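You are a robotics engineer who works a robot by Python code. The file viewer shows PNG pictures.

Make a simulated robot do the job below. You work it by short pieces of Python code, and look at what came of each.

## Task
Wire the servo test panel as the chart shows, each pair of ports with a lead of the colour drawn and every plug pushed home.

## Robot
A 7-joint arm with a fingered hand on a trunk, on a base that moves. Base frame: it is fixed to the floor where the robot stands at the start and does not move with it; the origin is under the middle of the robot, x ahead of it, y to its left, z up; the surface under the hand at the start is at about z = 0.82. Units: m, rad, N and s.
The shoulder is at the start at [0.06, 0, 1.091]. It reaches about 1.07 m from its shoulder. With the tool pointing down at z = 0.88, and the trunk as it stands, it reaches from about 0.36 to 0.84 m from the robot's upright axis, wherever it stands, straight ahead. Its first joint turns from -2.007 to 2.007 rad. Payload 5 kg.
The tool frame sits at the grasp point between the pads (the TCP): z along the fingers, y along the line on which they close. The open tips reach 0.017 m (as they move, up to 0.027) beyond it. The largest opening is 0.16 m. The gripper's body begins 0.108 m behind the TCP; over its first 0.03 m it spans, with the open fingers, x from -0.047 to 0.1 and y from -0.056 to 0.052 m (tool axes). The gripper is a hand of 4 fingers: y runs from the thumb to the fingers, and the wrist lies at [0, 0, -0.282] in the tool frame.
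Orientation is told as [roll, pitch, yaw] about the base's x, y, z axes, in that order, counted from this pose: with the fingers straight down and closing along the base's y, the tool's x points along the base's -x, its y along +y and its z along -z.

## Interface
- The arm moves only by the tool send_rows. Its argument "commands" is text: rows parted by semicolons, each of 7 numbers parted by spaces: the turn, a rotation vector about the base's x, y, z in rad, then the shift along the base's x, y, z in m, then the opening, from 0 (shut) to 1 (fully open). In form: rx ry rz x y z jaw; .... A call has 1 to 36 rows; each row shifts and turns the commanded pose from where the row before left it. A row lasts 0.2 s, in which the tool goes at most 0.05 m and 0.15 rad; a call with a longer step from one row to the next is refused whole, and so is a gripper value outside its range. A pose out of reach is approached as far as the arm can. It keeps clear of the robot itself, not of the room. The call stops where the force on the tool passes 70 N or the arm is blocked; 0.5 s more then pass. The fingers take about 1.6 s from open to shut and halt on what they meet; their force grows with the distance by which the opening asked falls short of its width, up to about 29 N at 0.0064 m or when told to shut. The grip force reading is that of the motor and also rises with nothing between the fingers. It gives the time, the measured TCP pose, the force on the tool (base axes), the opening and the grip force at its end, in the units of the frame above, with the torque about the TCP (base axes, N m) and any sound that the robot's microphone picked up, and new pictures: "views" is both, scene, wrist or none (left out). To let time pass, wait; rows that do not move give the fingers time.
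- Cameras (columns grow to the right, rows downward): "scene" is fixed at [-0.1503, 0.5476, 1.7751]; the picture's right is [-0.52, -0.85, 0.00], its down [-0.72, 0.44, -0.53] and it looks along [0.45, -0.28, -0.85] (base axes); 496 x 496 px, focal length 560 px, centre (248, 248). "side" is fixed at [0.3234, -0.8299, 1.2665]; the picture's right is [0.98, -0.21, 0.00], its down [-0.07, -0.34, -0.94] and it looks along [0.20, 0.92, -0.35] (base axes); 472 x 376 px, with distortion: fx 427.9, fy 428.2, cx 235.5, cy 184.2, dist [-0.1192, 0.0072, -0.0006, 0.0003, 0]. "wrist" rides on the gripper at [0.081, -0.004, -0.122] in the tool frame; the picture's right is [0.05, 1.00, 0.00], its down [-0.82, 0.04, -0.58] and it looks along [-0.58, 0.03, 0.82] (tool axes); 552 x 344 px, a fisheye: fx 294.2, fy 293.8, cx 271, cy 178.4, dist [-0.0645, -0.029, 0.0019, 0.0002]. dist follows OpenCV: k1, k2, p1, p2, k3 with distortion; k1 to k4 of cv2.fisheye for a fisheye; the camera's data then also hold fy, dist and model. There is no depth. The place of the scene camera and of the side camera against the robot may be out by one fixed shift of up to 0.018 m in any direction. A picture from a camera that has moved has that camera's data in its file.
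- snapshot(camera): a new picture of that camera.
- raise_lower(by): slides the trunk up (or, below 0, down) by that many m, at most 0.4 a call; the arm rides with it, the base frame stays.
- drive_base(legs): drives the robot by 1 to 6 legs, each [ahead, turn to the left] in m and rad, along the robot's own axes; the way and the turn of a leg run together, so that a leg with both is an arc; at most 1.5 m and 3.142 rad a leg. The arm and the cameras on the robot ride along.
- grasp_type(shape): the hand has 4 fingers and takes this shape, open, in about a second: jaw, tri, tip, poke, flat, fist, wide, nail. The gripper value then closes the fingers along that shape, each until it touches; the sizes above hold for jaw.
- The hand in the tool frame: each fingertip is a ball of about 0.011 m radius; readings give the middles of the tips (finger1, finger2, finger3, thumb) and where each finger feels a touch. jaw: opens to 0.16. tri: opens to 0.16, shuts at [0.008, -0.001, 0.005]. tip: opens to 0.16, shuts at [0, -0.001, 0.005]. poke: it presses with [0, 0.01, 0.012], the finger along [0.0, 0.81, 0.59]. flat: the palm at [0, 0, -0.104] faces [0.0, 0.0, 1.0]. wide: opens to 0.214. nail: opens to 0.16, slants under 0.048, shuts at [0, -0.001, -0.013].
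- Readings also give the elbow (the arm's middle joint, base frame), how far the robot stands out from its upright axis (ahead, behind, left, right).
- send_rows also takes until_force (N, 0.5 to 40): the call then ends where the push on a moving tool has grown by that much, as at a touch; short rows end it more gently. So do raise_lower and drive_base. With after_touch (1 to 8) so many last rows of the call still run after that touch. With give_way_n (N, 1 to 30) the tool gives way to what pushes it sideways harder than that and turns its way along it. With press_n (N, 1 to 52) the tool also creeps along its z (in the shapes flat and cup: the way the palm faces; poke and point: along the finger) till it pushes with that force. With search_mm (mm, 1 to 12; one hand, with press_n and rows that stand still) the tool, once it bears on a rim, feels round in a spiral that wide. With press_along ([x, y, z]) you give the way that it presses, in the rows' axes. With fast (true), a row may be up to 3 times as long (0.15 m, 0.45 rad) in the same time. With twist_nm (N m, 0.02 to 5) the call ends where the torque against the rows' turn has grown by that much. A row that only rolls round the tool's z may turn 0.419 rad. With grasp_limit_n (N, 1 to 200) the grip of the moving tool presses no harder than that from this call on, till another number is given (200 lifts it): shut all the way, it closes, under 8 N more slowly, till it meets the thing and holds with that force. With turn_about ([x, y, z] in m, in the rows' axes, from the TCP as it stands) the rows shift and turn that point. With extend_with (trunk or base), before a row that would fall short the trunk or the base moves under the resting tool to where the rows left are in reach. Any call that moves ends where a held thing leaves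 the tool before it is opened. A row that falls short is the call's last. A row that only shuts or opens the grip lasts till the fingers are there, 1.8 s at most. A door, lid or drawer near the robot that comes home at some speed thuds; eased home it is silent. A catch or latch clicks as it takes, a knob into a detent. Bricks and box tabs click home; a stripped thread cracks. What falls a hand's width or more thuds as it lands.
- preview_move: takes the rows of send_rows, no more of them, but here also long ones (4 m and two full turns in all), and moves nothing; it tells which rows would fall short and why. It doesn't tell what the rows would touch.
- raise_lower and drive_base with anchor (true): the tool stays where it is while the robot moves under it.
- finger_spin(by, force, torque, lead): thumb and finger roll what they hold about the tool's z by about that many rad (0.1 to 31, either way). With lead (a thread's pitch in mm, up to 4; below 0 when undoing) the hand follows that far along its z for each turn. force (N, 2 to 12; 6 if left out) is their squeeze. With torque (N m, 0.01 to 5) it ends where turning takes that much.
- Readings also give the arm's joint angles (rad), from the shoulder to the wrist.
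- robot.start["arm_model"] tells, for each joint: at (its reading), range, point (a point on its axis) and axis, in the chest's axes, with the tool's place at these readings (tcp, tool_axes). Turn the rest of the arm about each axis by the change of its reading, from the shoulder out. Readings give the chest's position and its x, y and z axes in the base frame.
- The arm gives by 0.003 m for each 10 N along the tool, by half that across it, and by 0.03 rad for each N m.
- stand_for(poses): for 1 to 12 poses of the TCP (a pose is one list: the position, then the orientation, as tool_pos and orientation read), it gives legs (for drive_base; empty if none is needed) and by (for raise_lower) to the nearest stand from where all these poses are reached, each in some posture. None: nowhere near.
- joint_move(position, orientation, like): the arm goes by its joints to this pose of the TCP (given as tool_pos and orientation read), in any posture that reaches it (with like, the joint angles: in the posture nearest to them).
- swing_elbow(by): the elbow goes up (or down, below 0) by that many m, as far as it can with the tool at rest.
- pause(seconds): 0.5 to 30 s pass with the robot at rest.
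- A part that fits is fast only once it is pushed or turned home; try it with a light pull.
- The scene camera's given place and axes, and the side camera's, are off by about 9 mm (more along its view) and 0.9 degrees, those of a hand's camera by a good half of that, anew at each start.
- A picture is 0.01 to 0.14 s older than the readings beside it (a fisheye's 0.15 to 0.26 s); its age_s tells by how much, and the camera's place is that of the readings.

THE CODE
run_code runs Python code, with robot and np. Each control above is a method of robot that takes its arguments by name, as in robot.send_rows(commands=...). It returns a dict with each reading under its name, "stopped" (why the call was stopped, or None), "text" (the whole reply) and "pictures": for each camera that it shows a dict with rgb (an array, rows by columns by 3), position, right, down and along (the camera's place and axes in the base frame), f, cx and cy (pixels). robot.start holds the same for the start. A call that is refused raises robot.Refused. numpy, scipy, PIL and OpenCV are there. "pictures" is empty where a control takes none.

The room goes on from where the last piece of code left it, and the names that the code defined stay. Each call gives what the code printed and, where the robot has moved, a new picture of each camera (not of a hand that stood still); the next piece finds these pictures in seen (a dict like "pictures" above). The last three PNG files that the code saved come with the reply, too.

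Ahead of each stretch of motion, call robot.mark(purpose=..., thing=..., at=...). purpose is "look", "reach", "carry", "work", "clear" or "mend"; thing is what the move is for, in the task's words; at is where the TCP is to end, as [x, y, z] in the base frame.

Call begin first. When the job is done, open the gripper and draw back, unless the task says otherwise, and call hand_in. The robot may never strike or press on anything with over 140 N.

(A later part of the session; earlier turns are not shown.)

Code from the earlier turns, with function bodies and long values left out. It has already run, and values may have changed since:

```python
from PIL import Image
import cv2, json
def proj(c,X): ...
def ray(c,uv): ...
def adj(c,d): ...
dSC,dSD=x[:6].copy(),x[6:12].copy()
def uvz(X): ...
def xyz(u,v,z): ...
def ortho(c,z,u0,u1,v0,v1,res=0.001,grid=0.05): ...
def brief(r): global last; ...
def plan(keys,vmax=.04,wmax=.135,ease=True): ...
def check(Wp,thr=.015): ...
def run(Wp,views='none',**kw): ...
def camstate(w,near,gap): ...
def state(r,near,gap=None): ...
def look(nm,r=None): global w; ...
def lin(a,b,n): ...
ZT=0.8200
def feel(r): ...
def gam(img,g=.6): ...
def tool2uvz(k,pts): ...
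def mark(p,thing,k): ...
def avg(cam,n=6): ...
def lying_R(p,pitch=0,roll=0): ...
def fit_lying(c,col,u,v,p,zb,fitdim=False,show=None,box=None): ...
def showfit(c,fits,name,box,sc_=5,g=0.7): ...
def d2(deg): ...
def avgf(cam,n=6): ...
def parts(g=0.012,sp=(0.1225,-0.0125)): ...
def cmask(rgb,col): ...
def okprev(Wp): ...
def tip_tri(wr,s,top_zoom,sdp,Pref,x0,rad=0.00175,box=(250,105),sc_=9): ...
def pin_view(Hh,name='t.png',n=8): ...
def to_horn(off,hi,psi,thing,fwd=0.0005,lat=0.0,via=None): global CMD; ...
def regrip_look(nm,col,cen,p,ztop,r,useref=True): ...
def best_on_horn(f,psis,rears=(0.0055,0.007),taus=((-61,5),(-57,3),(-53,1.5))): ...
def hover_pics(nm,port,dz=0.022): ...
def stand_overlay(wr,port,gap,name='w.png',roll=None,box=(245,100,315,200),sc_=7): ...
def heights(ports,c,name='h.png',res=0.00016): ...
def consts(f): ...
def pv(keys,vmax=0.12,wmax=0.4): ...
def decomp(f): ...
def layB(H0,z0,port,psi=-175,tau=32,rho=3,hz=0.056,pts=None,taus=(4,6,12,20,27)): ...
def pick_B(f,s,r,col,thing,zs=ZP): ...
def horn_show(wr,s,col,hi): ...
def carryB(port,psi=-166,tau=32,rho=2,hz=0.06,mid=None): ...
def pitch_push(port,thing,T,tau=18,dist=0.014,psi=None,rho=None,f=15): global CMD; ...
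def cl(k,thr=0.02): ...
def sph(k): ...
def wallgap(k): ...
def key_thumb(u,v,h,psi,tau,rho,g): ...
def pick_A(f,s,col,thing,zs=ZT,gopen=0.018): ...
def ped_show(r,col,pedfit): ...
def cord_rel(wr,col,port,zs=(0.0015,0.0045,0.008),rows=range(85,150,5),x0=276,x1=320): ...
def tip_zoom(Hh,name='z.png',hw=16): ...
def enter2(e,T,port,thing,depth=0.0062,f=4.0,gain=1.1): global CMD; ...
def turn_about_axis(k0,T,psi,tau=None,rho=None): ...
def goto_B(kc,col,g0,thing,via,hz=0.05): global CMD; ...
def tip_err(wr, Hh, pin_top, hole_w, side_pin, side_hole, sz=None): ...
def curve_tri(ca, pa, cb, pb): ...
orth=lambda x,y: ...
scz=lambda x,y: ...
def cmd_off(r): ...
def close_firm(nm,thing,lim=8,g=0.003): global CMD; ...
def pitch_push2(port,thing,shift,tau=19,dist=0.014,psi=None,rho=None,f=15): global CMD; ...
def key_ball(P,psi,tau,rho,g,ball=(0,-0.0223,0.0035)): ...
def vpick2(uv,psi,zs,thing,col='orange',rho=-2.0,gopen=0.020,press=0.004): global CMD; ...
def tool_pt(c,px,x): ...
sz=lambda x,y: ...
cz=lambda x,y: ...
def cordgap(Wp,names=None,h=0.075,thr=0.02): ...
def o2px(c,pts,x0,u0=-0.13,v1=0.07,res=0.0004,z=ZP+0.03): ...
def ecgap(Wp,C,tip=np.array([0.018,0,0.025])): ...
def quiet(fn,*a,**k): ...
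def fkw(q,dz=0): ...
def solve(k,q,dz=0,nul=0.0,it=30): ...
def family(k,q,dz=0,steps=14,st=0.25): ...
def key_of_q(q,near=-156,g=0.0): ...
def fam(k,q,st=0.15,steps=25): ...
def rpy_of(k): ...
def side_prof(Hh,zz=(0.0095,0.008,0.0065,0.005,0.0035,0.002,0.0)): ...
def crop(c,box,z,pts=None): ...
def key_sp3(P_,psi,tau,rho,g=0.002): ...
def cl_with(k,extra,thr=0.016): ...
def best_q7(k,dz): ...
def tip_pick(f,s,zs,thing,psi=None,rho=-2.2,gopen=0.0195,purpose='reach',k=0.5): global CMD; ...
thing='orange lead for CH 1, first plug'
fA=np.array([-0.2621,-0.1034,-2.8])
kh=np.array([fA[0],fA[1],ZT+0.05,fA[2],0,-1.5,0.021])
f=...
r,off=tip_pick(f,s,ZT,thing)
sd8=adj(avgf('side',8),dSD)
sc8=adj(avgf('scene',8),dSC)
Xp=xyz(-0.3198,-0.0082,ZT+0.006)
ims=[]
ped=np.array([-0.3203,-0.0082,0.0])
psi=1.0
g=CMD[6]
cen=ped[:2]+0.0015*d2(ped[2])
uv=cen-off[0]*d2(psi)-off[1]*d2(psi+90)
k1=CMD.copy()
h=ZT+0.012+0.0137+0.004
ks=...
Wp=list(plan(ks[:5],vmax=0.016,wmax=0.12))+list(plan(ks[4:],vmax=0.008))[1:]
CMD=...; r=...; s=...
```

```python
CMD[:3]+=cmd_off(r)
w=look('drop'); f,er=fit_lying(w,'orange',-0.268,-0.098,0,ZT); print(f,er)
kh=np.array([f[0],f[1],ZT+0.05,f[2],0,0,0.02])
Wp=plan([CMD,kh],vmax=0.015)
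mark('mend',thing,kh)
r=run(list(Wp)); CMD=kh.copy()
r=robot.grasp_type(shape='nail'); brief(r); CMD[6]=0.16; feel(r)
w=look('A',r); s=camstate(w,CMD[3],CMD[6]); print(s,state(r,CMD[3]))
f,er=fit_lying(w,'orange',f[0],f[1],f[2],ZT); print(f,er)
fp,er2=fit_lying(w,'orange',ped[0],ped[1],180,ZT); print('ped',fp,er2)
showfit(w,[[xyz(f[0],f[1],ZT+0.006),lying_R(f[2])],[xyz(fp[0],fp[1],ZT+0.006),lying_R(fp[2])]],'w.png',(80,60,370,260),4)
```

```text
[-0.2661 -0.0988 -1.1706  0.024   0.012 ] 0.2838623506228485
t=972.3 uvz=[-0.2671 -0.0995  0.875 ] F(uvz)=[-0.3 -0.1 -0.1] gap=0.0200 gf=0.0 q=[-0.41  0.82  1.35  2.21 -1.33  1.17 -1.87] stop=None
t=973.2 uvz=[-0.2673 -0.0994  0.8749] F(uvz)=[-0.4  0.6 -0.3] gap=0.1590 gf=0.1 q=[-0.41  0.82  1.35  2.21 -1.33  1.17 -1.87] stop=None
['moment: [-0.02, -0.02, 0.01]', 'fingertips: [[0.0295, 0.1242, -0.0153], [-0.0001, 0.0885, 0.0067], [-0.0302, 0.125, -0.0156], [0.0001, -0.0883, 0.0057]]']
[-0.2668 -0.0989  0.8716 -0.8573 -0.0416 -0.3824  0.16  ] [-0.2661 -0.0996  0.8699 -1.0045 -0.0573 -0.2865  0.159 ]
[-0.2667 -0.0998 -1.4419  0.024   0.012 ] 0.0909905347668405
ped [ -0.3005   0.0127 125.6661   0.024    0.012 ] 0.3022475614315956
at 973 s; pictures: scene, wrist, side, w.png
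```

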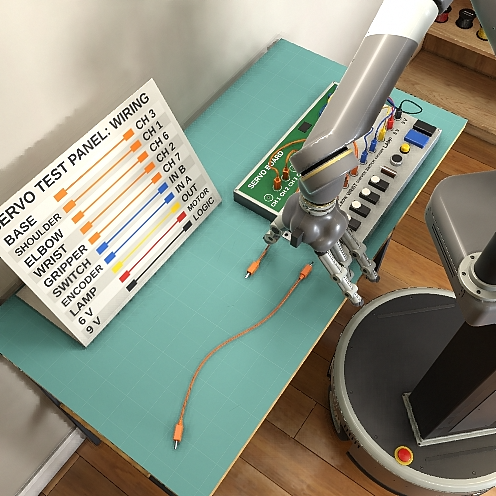

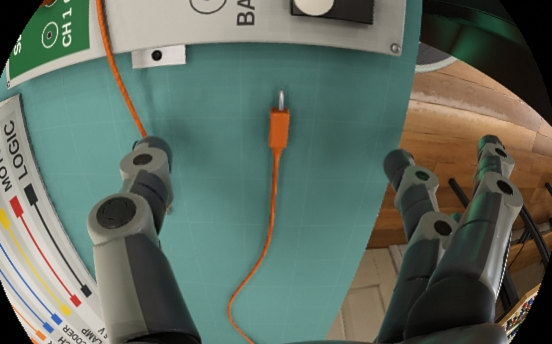

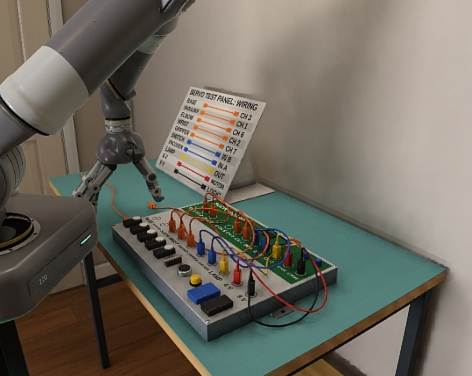

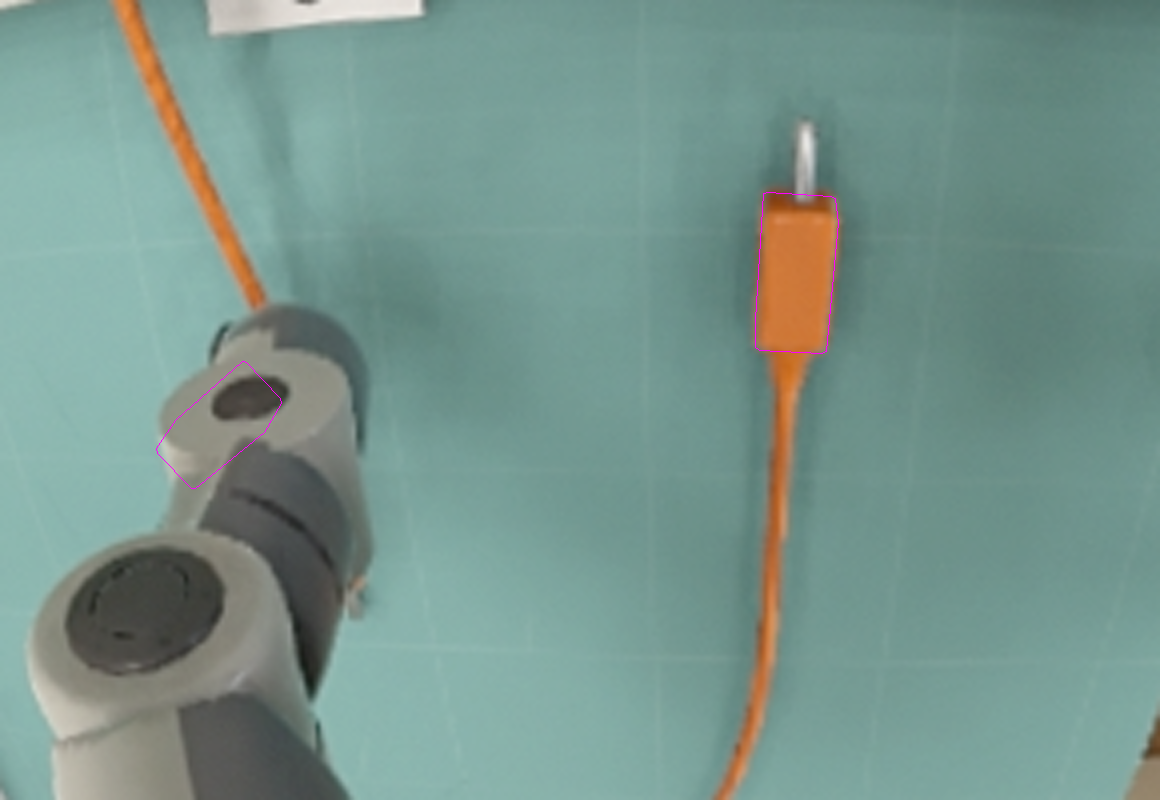

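```python
def nail_pick(f,s,zs,thing,purpose='reach',psi=None):
    global CMD
    psi=f[2]+360*np.round((CMD[3]-f[2])/360) if psi is None else psi
    uv=f[:2]+0.0008*d2(psi)-0.5*(s[:2]-CMD[:2])
    k0=np.array([uv[0],uv[1],zs+0.03,psi,0,0,0.021]); k1=k0.copy(); k1[2]=zs+0.012; k2=k0.copy(); k2[2]=zs+0.002
    n=7 if CMD[6]>0.05 else 3
    Wp=list(lin(CMD,k0,n))+[k0,(k0+k1)/2,k1,(k1+k2)/2,k2]
    if not okprev(Wp): return None
    mark(purpose,thing,k2)
    r=run(Wp,views='none'); CMD=k2.copy(); feel(r)
    r=run([CMD]*4,press_n=3); feel(r)
    k3=CMD.copy(); k3[6]=0.0
    r=run([CMD,k3,k3,k3],press_n=3,grasp_limit_n=5,views='wrist'); CMD=k3.copy(); feel(r)
    o=cmd_off(r); print('cmd off',o,'state',state(r,CMD[3]))
    w=look('gn',r); s=camstate(w,CMD[3],CMD[6]); print(s)
    fg,er=fit_lying(w,'orange',s[0],s[1],psi,s[2]+0.0065); print(fg,er)
    off=np.array([(fg[:2]-s[:2])@d2(s[3]),(fg[:2]-s[:2])@d2(s[3]+90),(fg[2]-s[3]+180)%360-180]); print('off',off)
    showfit(w,[[xyz(fg[0],fg[1],s[2]+0.0065+0.006),lying_R(fg[2])]],'w.png',(200,90,360,220),5)
    return r,off,o
r,off,o=nail_pick(f,s,ZT,thing,'mend')
```

```text
every row is in reach
t=976.1 uvz=[-0.2667 -0.1003  0.8268] F(uvz)=[ 1.  -0.3  0.2] gap=0.0253 gf=2.1 q=[-0.48  0.89  1.23  2.23 -1.43  1.09 -1.77] stop=None
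['moment: [-0.01, -0.03, 0.01]', 'fingertips: [[0.0295, 0.1242, -0.0153], [0.0, 0.0215, -0.012], [-0.0302, 0.125, -0.0156], [-0.0004, -0.0265, -0.0142]]', "joints allow a turn about the tool's z of: [5.76, -1.222]"]
t=977.2 uvz=[-0.2677 -0.0999  0.8251] F(uvz)=[ 0.1  0.5 -0.4] gap=0.0212 gf=0.1 q=[-0.48  0.89  1.22  2.23 -1.43  1.08 -1.76] stop=None
['moment: [0.0, 0.01, -0.05]', 'fingertips: [[0.0307, 0.1248, -0.0153], [0.0, 0.0215, -0.012], [-0.0302, 0.125, -0.0156], [0.0007, -0.0249, -0.0144]]', "joints allow a turn about the tool's z of: [5.76, -1.222]"]
t=979.5 uvz=[-0.2666 -0.1001  0.8234] F(uvz)=[ 0.6 -0.6  3.6] gap=0.0068 gf=4.8 q=[-0.48  0.89  1.22  2.23 -1.44  1.08 -1.76] stop=None
['moment: [-0.01, 0.01, 0.03]', 'fingertips: [[0.03, 0.1023, 0.0007], [-0.0004, 0.0121, -0.0115], [-0.0295, 0.1042, 0.0012], [0.0001, -0.017, -0.014]]', 'touch: [[0.0292, 0.0931, 0.0034], [-0.0002, 0.0052, -0.0096], [-0.031, 0.0946, 0.0033], [-0.0002, -0.0075, -0.0089]]', "joints allow a turn about the tool's z of: [5.76, -1.222]"]
cmd off [-0.0005  0.0001 -0.0049] state [-0.2655 -0.1003  0.8184 -1.348   0.5157  0.0573  0.0068]
[-0.2664 -0.0997  0.8183 -1.4006  0.4094  0.0506  0.    ]
[-0.2629 -0.0984  0.2507  0.024   0.012 ] 0.30961670438423494
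off [0.0035 0.0015 1.6513]
at 980 s; pictures: scene, wrist, side, w.png
```

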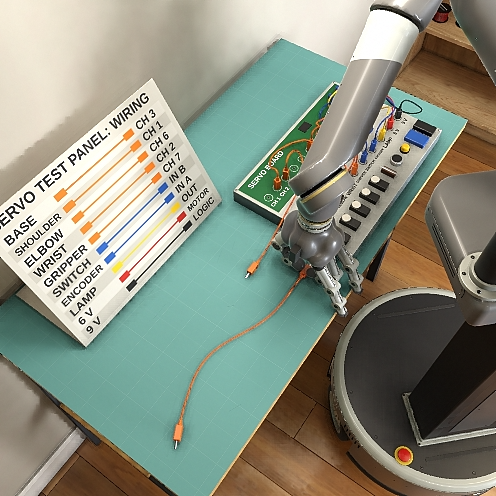

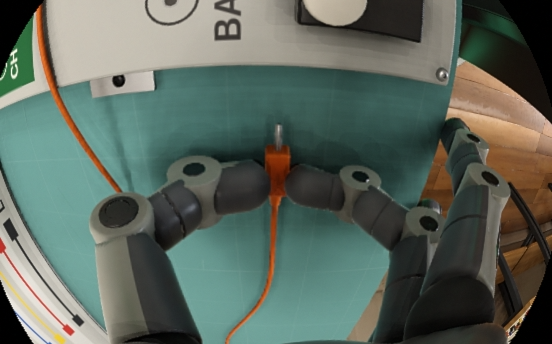

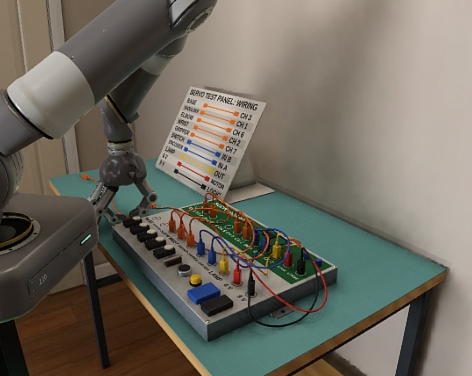

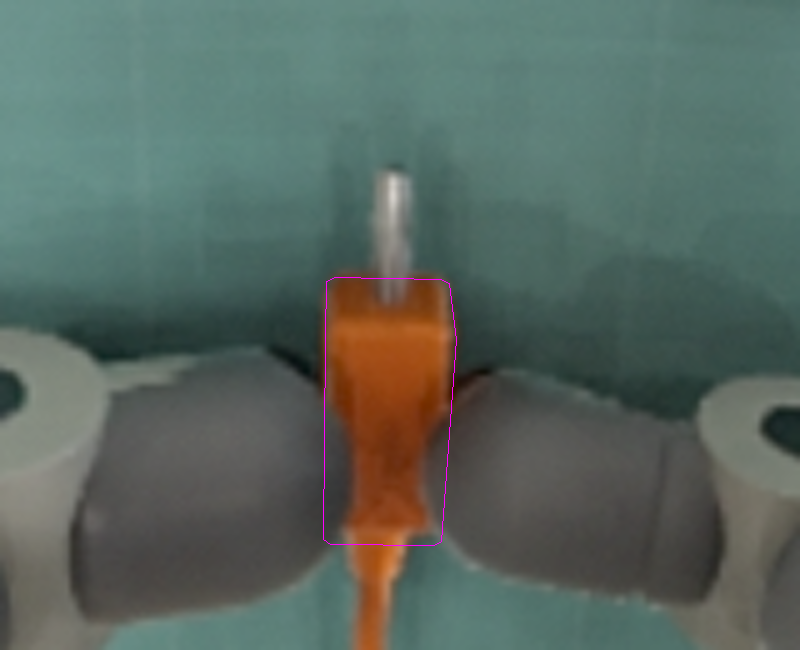

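```python
CMD[:3]+=o
k1=CMD.copy(); k1[6]=0.021; k1[2]+=0.001
mark('mend',thing,k1)
r=run([CMD,k1,k1]); CMD=k1.copy(); feel(r)
k2=k1.copy(); k2[2]-=0.009
r=run(list(lin(k1,k2,6)),until_force=2.5); CMD=k2.copy(); feel(r); CMD[:3]+=cmd_off(r); print(CMD,state(r,0))
k3=CMD.copy(); k3[6]=0.0
r=run([CMD,CMD,CMD,k3,k3,k3],press_n=3,grasp_limit_n=5,views='wrist'); CMD=k3.copy(); feel(r)
o=cmd_off(r); CMD[:3]+=o; print('cmd off',o,'state',state(r,CMD[3]))
w=look('gn',r); s=camstate(w,CMD[3],CMD[6]); print(s)
fg,er=fit_lying(w,'orange',s[0],s[1],-1,ZT); print(fg,er)
off=np.array([(fg[:2]-s[:2])@d2(s[3]),(fg[:2]-s[:2])@d2(s[3]+90),(fg[2]-s[3]+180)%360-180]); print('off',off)
showfit(w,[[xyz(fg[0],fg[1],ZT+0.006),lying_R(fg[2])]],'w.png',(200,90,360,220),5)
```

```text
t=980.4 uvz=[-0.2667 -0.1     0.8233] F(uvz)=[-1.1  0.4  0.5] gap=0.0145 gf=0.1 q=[-0.49  0.89  1.22  2.23 -1.44  1.08 -1.76] stop=None
['moment: [0.0, -0.03, 0.0]', 'fingertips: [[0.0297, 0.1041, -0.0011], [0.0, 0.0188, -0.0118], [-0.0301, 0.105, -0.0003], [0.001, -0.0225, -0.0135]]', "joints allow a turn about the tool's z of: [5.76, -1.222]"]
t=981.9 uvz=[-0.2664 -0.0973  0.8179] F(uvz)=[-0.5  0.4 -0.1] gap=0.0218 gf=0.0 q=[-0.49  0.9   1.21  2.23 -1.44  1.08 -1.75] stop=stopped in row 5: the force on the tool changed by as much as was asked; the commanded pose now lies on the row's line, as far along as the tool got
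['moment: [0.0, -0.04, 0.01]', 'fingertips: [[0.0291, 0.1247, -0.0146], [-0.0001, 0.0206, -0.0124], [-0.0302, 0.1252, -0.015], [-0.0004, -0.0242, -0.0136]]', "joints allow a turn about the tool's z of: [5.76, -1.222]"]
[-0.2655 -0.1001  0.8131 -1.4419  0.      0.      0.021 ] [-0.2653 -0.0975  0.8129 -1.349   0.4011 -0.0573  0.0218]
t=983.4 uvz=[-0.2671 -0.0999  0.8169] F(uvz)=[-0.8 -0.4  1.9] gap=0.0107 gf=4.8 q=[-0.49  0.9   1.21  2.23 -1.44  1.07 -1.75] stop=None
['moment: [0.0, -0.03, 0.02]', 'fingertips: [[0.0303, 0.1221, -0.0121], [0.0003, 0.0143, -0.0133], [-0.029, 0.1212, -0.0114], [0.0001, -0.018, -0.0149]]', 'touch: [-, [0.0006, 0.0072, -0.0102], -, [-0.0002, -0.0105, -0.01]]', "joints allow a turn about the tool's z of: [5.76, -1.222]"]
cmd off [-0.0009  0.0003 -0.001 ] state [-0.2659 -0.1001  0.8119 -1.349   0.4011 -0.0573  0.0107]
[-0.2672 -0.0998  0.8122 -1.3507  0.4599 -0.1153  0.    ]
[-0.2654 -0.0993  0.6133  0.024   0.012 ] 0.20635357263672155
off [0.0017 0.0005 1.9639]
at 983 s; pictures: scene, wrist, side, w.png
```

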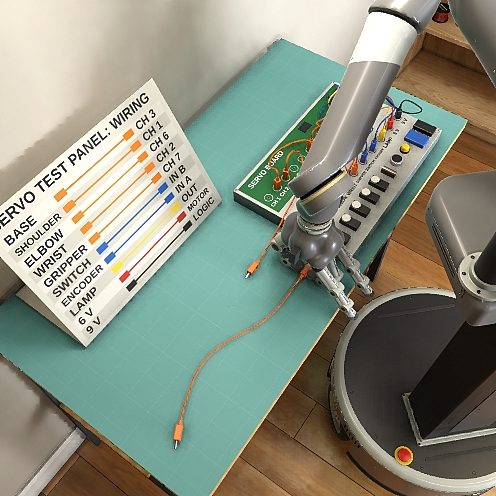

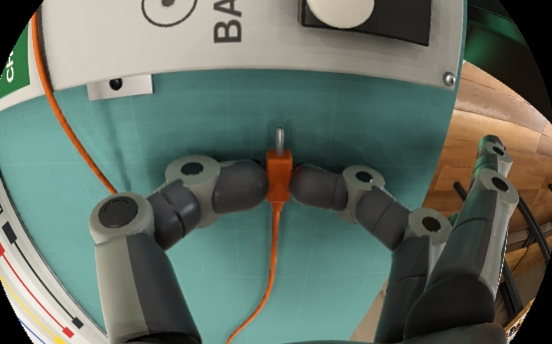

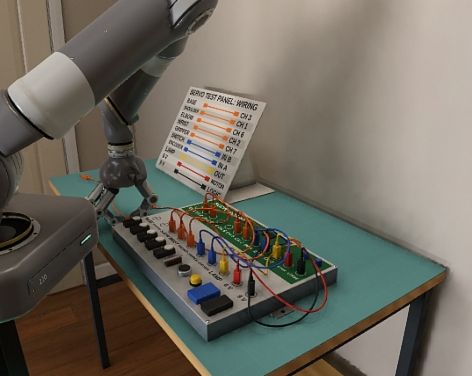

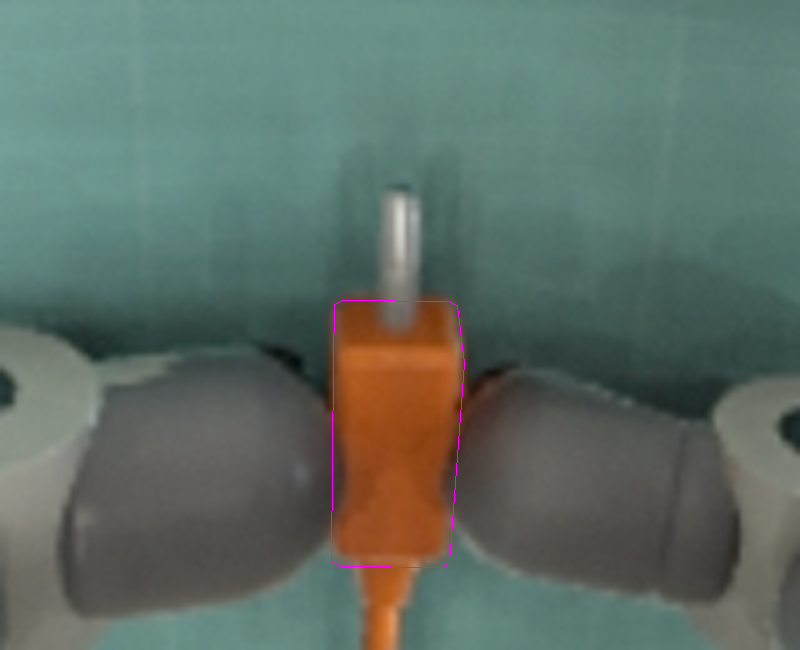

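```python
psi=0.0; g=0.0; NB=0.0072
cen=ped[:2]+0.0015*d2(0); uv=cen-off[0]*d2(psi)-off[1]*d2(psi+90)
# rolling by 5 deg moves the plug (14 mm above the key point) sideways
kk=np.array([0,0,0,psi,0,5,g],float); dl=tool2uvz(kk,[[0.0012,0.0002,-0.0085]])[0]-tool2uvz(np.array([0,0,0,psi,0,0,g],float),[[0.0012,0.0002,-0.0085]])[0]; print(dl); uv=uv-dl[:2]
k1=CMD.copy(); k1[2]+=0.008; k2=k1.copy(); k2[2]+=0.012; k2[5]=4
h=ZT+0.012-NB+0.005
ks=[k2,np.array([-0.285,-0.078,h+0.006,0,0,5,g]),np.array([-0.325,-0.025,h+0.004,4,0,5,g]),np.array([uv[0]-0.014,uv[1]+0.006,h+0.002,3,0,5,g]),np.array([uv[0],uv[1],h,psi,0,5,g])]
Wp=[CMD,k1]+list(plan(ks[:4],vmax=0.016,wmax=0.12))+list(plan(ks[3:],vmax=0.008))[1:]
if okprev(Wp):
    mark('carry',thing,ks[-1])
    r=run(Wp+[ks[-1]],views='wrist'); CMD=ks[-1].copy(); feel(r)
    if r['stopped']: CMD=state(r,0,g)
    w=look('c',r); s=camstate(w,CMD[3],CMD[6]); print(s,state(r,CMD[3]),CMD)
    hp=s[:2]+dl[:2]+off[0]*d2(psi)+off[1]*d2(psi+90); print('held',hp)
    showfit(w,[[xyz(hp[0],hp[1],s[2]+NB+0.006),lying_R(psi+off[2])],[xyz(ped[0],ped[1],ZT+0.006),lying_R(0)]],'w.png',(220,95,340,215),7)
```

```text
[ 0.      0.0012 -0.0001]
every row is in reach
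t=987.0 uvz=[-0.3218 -0.0091  0.8342] F(uvz)=[-0.3  0.3 -0.5] gap=0.0078 gf=5.2 q=[-0.62  1.01  1.14  1.83 -1.33  1.28 -2.14] stop=None
['moment: [-0.01, 0.02, -0.01]', 'fingertips: [[0.0296, 0.1019, 0.0005], [-0.0008, 0.0149, -0.0126], [-0.03, 0.1011, 0.0024], [0.0001, -0.0173, -0.0138]]', 'touch: [-, [0.0003, 0.005, -0.0114], -, [-0.0001, -0.0072, -0.0145]]', "joints allow a turn about the tool's z of: [6.109, -0.873]"]
[-0.3197 -0.0094  0.8307  0.3277  0.3435  4.7764  0.    ] [-0.3206 -0.0097  0.8292  0.218   0.23    4.8701  0.0078] [-0.3205 -0.0099  0.8298  0.      0.      5.      0.    ]
held [-0.3179 -0.0077]
at 987 s; pictures: scene, wrist, side, w.png
```

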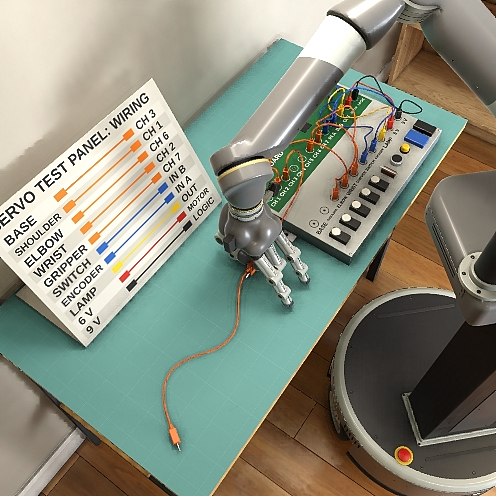

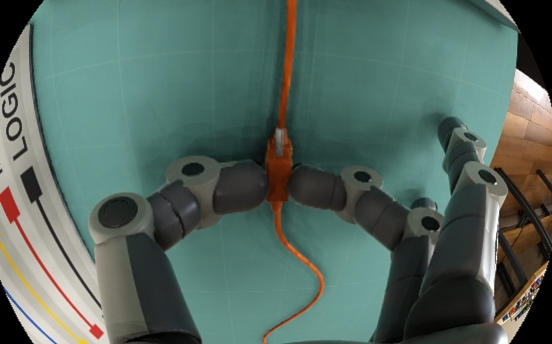

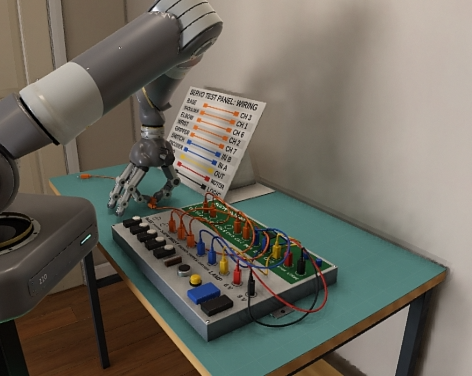

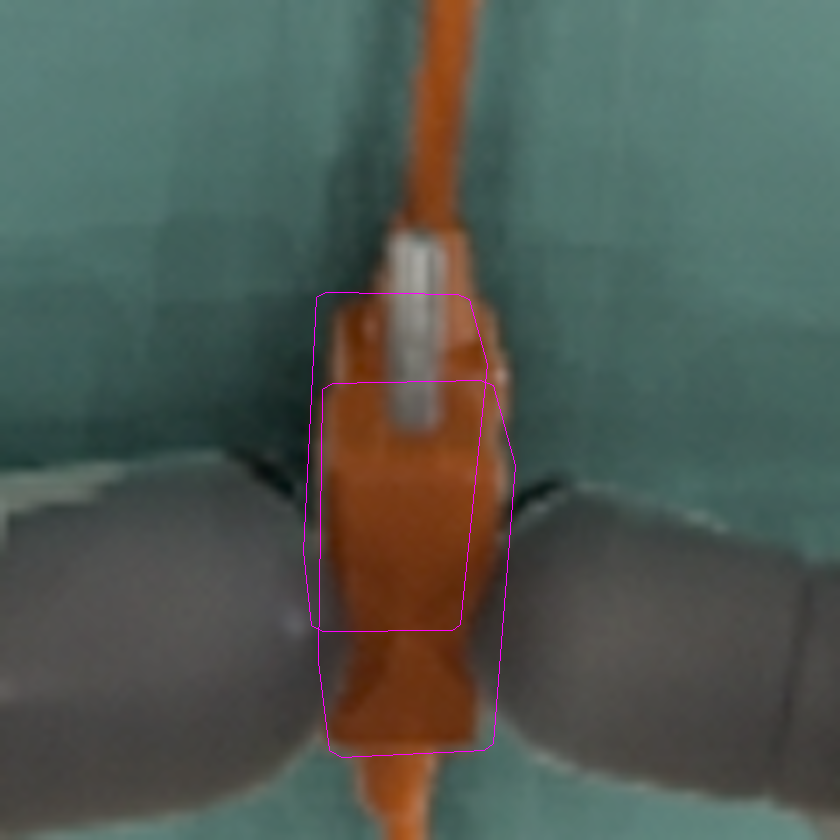

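```python
k1=CMD.copy(); k1[:2]+=[-0.0018,-0.0021]; k1[2]-=0.002; k2=k1.copy(); k2[2]=ZT+0.012-NB-0.0018
mark('carry',thing,k2)
r=run([CMD,k1,k1]+list(lin(k1,k2,3))[1:]+[k2],views='none'); CMD=k2.copy(); feel(r)
w=look('c2',r); s=camstate(w,CMD[3],CMD[6]); print(s,state(r,CMD[3]),CMD)
hp=s[:2]+dl[:2]+off[0]*d2(psi)+off[1]*d2(psi+90); print('held',hp)
showfit(w,[[xyz(hp[0],hp[1],s[2]+NB+0.006),lying_R(psi+off[2])],[xyz(-0.3213,-0.0096,ZT+0.006),lying_R(0)]],'w.png',(220,95,340,215),7)
```

```text
t=988.3 uvz=[-0.3223 -0.0108  0.83  ] F(uvz)=[ 0.7 -0.3  3.5] gap=0.0085 gf=5.6 q=[-0.63  1.02  1.14  1.83 -1.33  1.27 -2.13] stop=None
['moment: [0.02, -0.01, -0.02]', 'fingertips: [[0.0296, 0.1019, 0.0005], [-0.0008, 0.0149, -0.0126], [-0.03, 0.1011, 0.0024], [0.0006, -0.0173, -0.015]]', 'touch: [-, [0.0005, 0.0048, -0.0123], -, [-0.0002, -0.0079, -0.0104]]', "joints allow a turn about the tool's z of: [6.109, -0.873]"]
[-0.3225 -0.0123  0.8256  0.1868  0.3873  4.9072  0.    ] [-0.3211 -0.0114  0.825   0.342   0.345   4.8128  0.0085] [-0.3223 -0.012   0.823   0.      0.      5.      0.    ]
held [-0.3208 -0.0105]
at 988 s; pictures: scene, wrist, side, w.png
```

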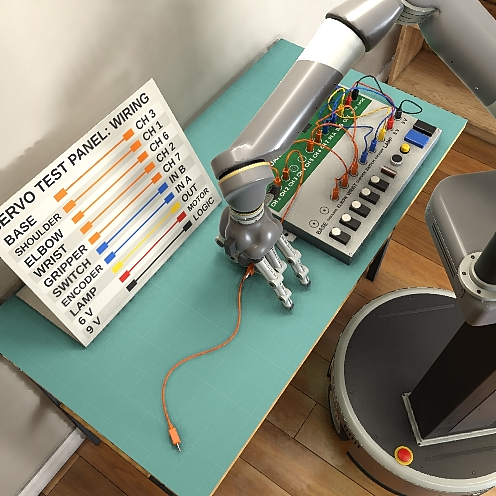

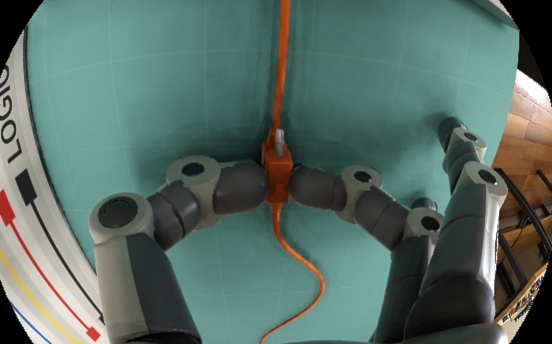

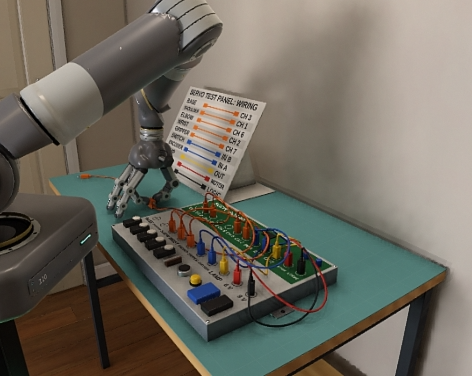

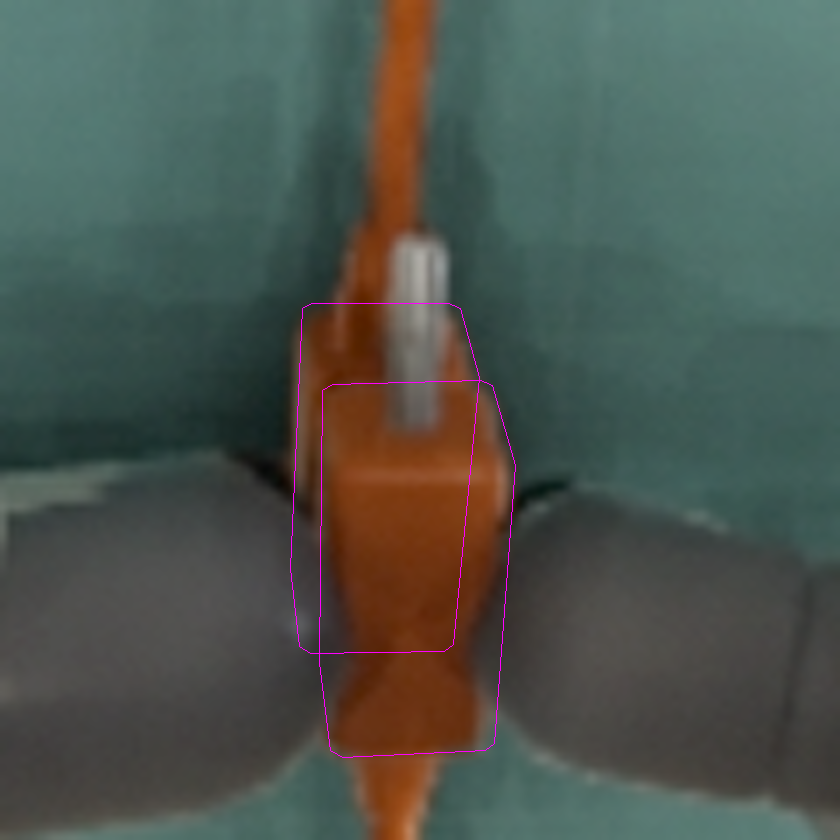

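```python
k1=CMD.copy(); k1[2]+=0.0012; k1[1]+=0.0004; k2=k1.copy(); k2[6]=0.014; k3=k2.copy(); k3[6]=0.021
k4=k3.copy(); k4[2]+=0.018; k4[5]=3; k5=k4.copy(); k5[2]=ZT+0.056; k5[5]=2; k5[4]=-8; k5[0]-=0.003
mark('clear',thing,k5)
r=run([CMD,k1,k2,k3,k3,(k3+k4)/2,k4,(k4+k5)/2,k5]); CMD=k5.copy(); feel(r)
r=robot.grasp_type(shape='tip'); brief(r); CMD[6]=0.16
w=look('c3',r); s=camstate(w,CMD[3],CMD[6]); print(s,state(r,CMD[3]))
f,er=fit_lying(w,'orange',-0.3208,-0.0105,1,ZT+0.012); print(f,er)
showfit(w,[[xyz(f[0],f[1],ZT+0.018),lying_R(f[2])],[xyz(-0.3213,-0.0096,ZT+0.006),lying_R(0)]],'w.png',(220,80,340,200),7)
```

```text
t=991.2 uvz=[-0.3266 -0.0117  0.8822] F(uvz)=[ 0.4  0.1 -0.3] gap=0.0212 gf=0.1 q=[-0.74  0.91  1.12  1.76 -1.33  1.47 -2.19] stop=None
['moment: [0.02, 0.01, -0.01]', 'fingertips: [[0.0307, 0.1247, -0.0151], [-0.0001, 0.0214, -0.0124], [-0.0295, 0.123, -0.0136], [0.0007, -0.0234, -0.0144]]', "joints allow a turn about the tool's z of: [5.76, -0.698]"]
t=992.1 uvz=[-0.3265 -0.0113  0.8807] F(uvz)=[ 0.3  0.7 -0.5] gap=0.1575 gf=0.0 q=[-0.74  0.91  1.12  1.75 -1.34  1.48 -2.19] stop=None
[-0.325  -0.0115  0.8773  0.1106 -7.8814  2.1981  0.16  ] [-0.3247 -0.0117  0.8759  0.0707 -7.9125  2.1565  0.1575]
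[-0.3181 -0.0077 26.9068  0.024   0.012 ] 0.2785913688422082
at 992 s; pictures: scene, wrist, side, w.png
```

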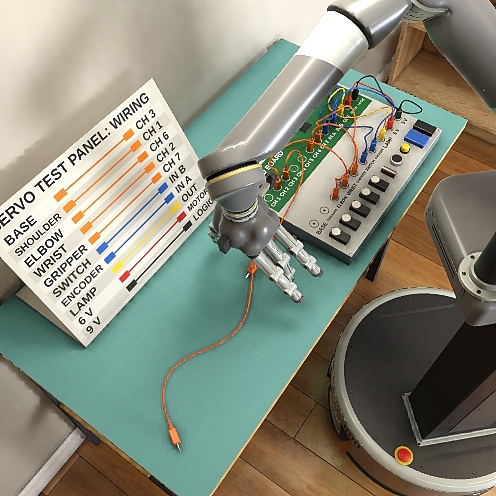

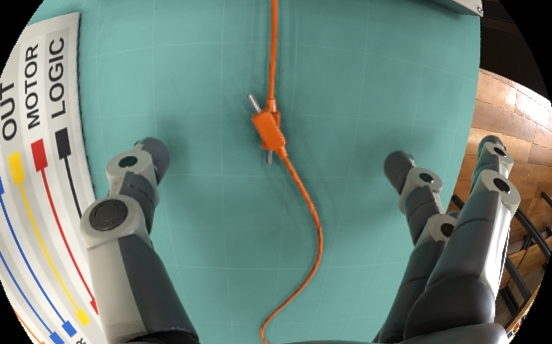

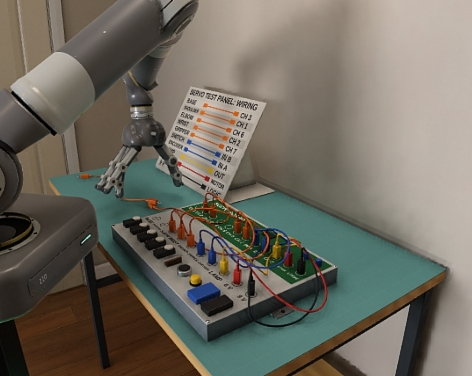

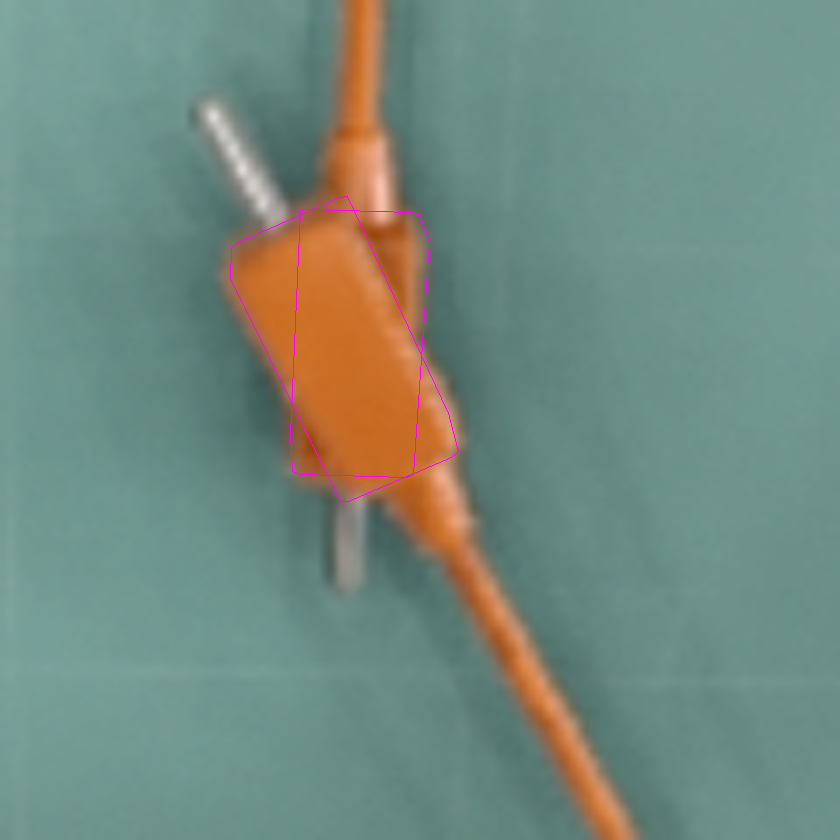

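```python
def on_plane(c,px,z):
    d=ray(c,np.array(px,float)).ravel(); o_=c['position']; return uvz(o_+d*(z-o_[2])/d[2])
Zp=lambda x,y:(np.array([x,y])/7-0.5+[220,80])
zt=ZT+0.018+(s[2]-state(r,0)[2])/2
a=on_plane(w,Zp(208,108),zt); b=on_plane(w,Zp(452,545),zt); pdir=np.degrees(np.arctan2(*(a-b)[1::-1])); print(a,b,pdir,np.linalg.norm(a-b))
cenT=a[:2]-0.0245*d2(pdir); print('top centre',cenT)
a2=on_plane(w,Zp(346,590),zt-0.012); b2=on_plane(w,Zp(360,130),zt-0.012); pd2=np.degrees(np.arctan2(*(a2-b2)[1::-1])); cenP=a2[:2]-0.0255*d2(pd2); print('ped',cenP,pd2)
def dbox(P_,c2,p,zb):
    x=(P_[...,:2]-c2)@d2(p); y=(P_[...,:2]-c2)@d2(p+90); z=P_[...,2]-zb-0.006
    d=np.abs(np.stack([x,y,z],-1))-[0.012,0.0057,0.006]; return np.linalg.norm(np.maximum(d,0),axis=-1)+np.minimum(d.max(-1),0)
for psi_ in (22,28):
  for rho_ in (3,6):
    for dz in (0.0057,0.0072):
        k=np.array([*(cenT-0.006*d2(pdir)),ZT+0.012+dz,psi_,-55,rho_,0.0155]); o={}
        for g_ in (0.0155,0.010):
            for n_,(p_,r_) in parts(g_).items():
                if n_!='sp': o[n_+str(g_)]=round(float((dbox(tool2uvz(k,p_),cenP,pd2,ZT)-r_).min())*1000,1)
        b_=best_q7(k,0.0); print(psi_,rho_,dz,o,cl(k,0.006),None if b_ is None else round(b_[6],2))
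```

```text
[-0.2954  0.0056  0.8387] [-0.3375 -0.019   0.8387] 30.297671067798866 0.04883987925049302
top centre [-0.3165 -0.0067]
ped [-0.3227 -0.0093] -178.76783555039503
22 3 0.0057 {'th0.0155': 0.8, 'fi0.0155': 1.3, 'nail0.0155': 20.3, 'th0.01': -1.4, 'fi0.01': -1.0, 'nail0.01': 17.7} {'thumb/table': 5, 'sp3/table': -2} -2.7
22 3 0.0072 {'th0.0155': 1.5, 'fi0.0155': 2.1, 'nail0.0155': 20.3, 'th0.01': -0.6, 'fi0.01': -0.1, 'nail0.01': 17.7} {'sp3/table': 0} -2.7
22 6 0.0057 {'th0.0155': 0.4, 'fi0.0155': 1.7, 'nail0.0155': 19.4, 'th0.01': -1.9, 'fi0.01': -0.6, 'nail0.01': 16.8} {'thumb/table': 4, 'sp3/table': 5} -2.77
22 6 0.0072 {'th0.0155': 0.9, 'fi0.0155': 2.5, 'nail0.0155': 19.4, 'th0.01': -1.1, 'fi0.01': 0.4, 'nail0.01': 16.8} {'thumb/table': 6} -2.77
28 3 0.0057 {'th0.0155': -0.1, 'fi0.0155': 0.7, 'nail0.0155': 19.7, 'th0.01': -2.2, 'fi0.01': -1.4, 'nail0.01': 17.3} {'thumb/table': 5, 'sp3/table': -2} -2.67
28 3 0.0072 {'th0.0155': 0.6, 'fi0.0155': 1.5, 'nail0.0155': 19.7, 'th0.01': -1.3, 'fi0.01': -0.4, 'nail0.01': 17.3} {'sp3/table': 0} -2.67
28 6 0.0057 {'th0.0155': -0.6, 'fi0.0155': 1.2, 'nail0.0155': 18.9, 'th0.01': -2.7, 'fi0.01': -1.0, 'nail0.01': 16.5} {'thumb/table': 4, 'sp3/table': 5} -2.74
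28 6 0.0072 {'th0.0155': 0.0, 'fi0.0155': 2.1, 'nail0.0155': 18.9, 'th0.01': -1.9, 'fi0.01': 0.1, 'nail0.01': 16.4} {'thumb/table': 6} -2.75
at 992 s; pictures: none, as the robot has not moved
```

```python
cenT=np.array([-0.3177,-0.0074]); pdir=30.0
uv=cenT-0.0062*d2(pdir)-0.5*(s[:2]-CMD[:2])
k3=np.array([uv[0],uv[1],ZT+0.012+0.0066,27,-57,5,0.018])
k2=k3.copy(); k2[2]+=0.018; k2[3]=24; k2[4]=-48; k2[6]=0.019
Wp=plan([CMD,k2,k3],vmax=0.008,wmax=0.11); check(Wp,0.006)
if okprev(Wp):
    mark('reach',thing,k3)
    r=run(list(Wp)+[k3,k3],views='wrist'); CMD=k3.copy(); feel(r)
    f,s,rear,left,ab=regrip_look('rg','orange',cenT,pdir,ZT+0.012,r,useref=False)
```

```text
rows 12 tight: {'thumb/table': (6, 12), 'sp3/table': (2, 12)}
every row is in reach
t=995.4 uvz=[-0.3276 -0.0126  0.839 ] F(uvz)=[ 0.3 -1.   0.2] gap=0.0203 gf=0.0 q=[-1.51  1.07  0.52  1.45 -1.8   2.11 -2.76] stop=None
['moment: [-0.01, -0.02, 0.0]', 'fingertips: [[0.03, 0.1246, -0.0156], [0.0002, 0.0167, 0.0046], [-0.0294, 0.1186, -0.008], [-0.0004, -0.0228, 0.0031]]', "joints allow a turn about the tool's z of: [6.109, -0.175]"]
plug [-0.3165 -0.0088 26.8169] rms 0.42 from rear 6.5 left 0.0 above axis -0.4 relyaw -0.2
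at 995 s; pictures: scene, wrist, side, w.png
```

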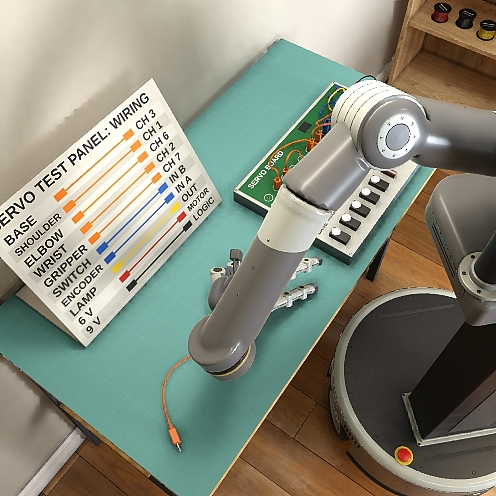

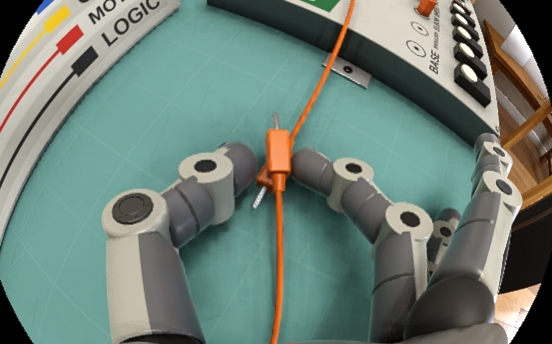

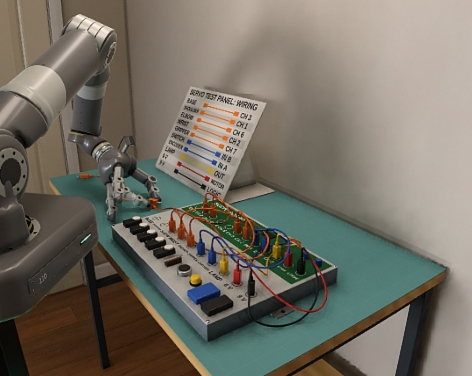

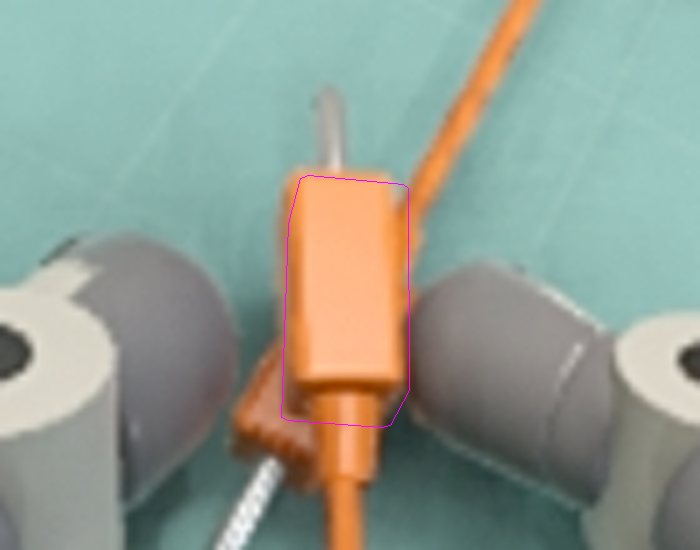

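```python
k=CMD.copy(); k[2]+=0.0008; k[3]=28
k2=k.copy(); k2[6]=0.003
mark('reach',thing,k)
r=run([CMD,k,k2,k2,k2,k2],grasp_limit_n=9,views='none'); CMD=k2.copy(); feel(r)
w=look('rg2',r); a=gam(w['rgb'],0.8)[95:205,210:350]
ok=('touch' in r['text']) and r['finger_gap']>0.008
if ok:
    k1=CMD.copy(); k1[6]=0.0; k1[2]+=0.001; k2=k1.copy(); k2[2]+=0.010
    mark('carry',thing,k2)
    r=run([CMD,k1,k1]+list(lin(k1,k2,4))[1:]+[k2],grasp_limit_n=13,views='wrist'); CMD=k2.copy(); feel(r)
w=look('rg3',r); b=gam(w['rgb'],0.8)[95:205,210:350]
Image.fromarray(cv2.resize(np.hstack([a,b]),None,fx=5,fy=5,interpolation=cv2.INTER_CUBIC)).save('w2.png')
scp=adj(avg('scene',4),dSC); print(fit_lying(scp,'orange',-0.66,-0.08,-120,ZT))
Image.fromarray(gam(np.clip(ortho(scp,ZT+0.006,-0.75,-0.15,-0.22,0.18,0.0007,0.05),0,255),0.8)).save('t.png')
```

```text
t=997.5 uvz=[-0.3267 -0.0137  0.8412] F(uvz)=[-0.9 -1.6  3.3] gap=0.0097 gf=9.7 q=[-1.52  1.07  0.51  1.46 -1.8   2.11 -2.77] stop=None
['moment: [-0.25, 0.29, -0.08]', 'fingertips: [[0.03, 0.1014, 0.0019], [0.0, 0.0137, 0.0067], [-0.0296, 0.1091, -0.0019], [-0.0003, -0.016, 0.0034]]', 'touch: [-, [-0.0006, 0.0057, 0.005], [-0.0387, 0.1081, 0.0019], [-0.0001, -0.0057, 0.0047]]', "joints allow a turn about the tool's z of: [6.109, -0.175]"]
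t=999.3 uvz=[-0.3266 -0.0121  0.8522] F(uvz)=[ 0.5  0.2 -0.1] gap=0.0089 gf=6.0 q=[-1.52  1.04  0.51  1.47 -1.8   2.11 -2.77] stop=None
['moment: [0.0, 0.01, -0.04]', 'fingertips: [[0.0303, 0.0945, 0.0038], [-0.0001, 0.0154, 0.0055], [-0.0307, 0.0963, 0.0035], [-0.0003, -0.016, 0.0034]]', 'touch: [-, [0.0002, 0.006, 0.0048], -, [-0.0001, -0.0064, 0.0045]]', "joints allow a turn about the tool's z of: [6.109, -0.175]"]
(array([  -0.6677,   -0.0888, -120.5026,    0.024 ,    0.012 ]), 0.18486606791450746)
at 999 s; pictures: scene, wrist, side, w2.png, t.png
```

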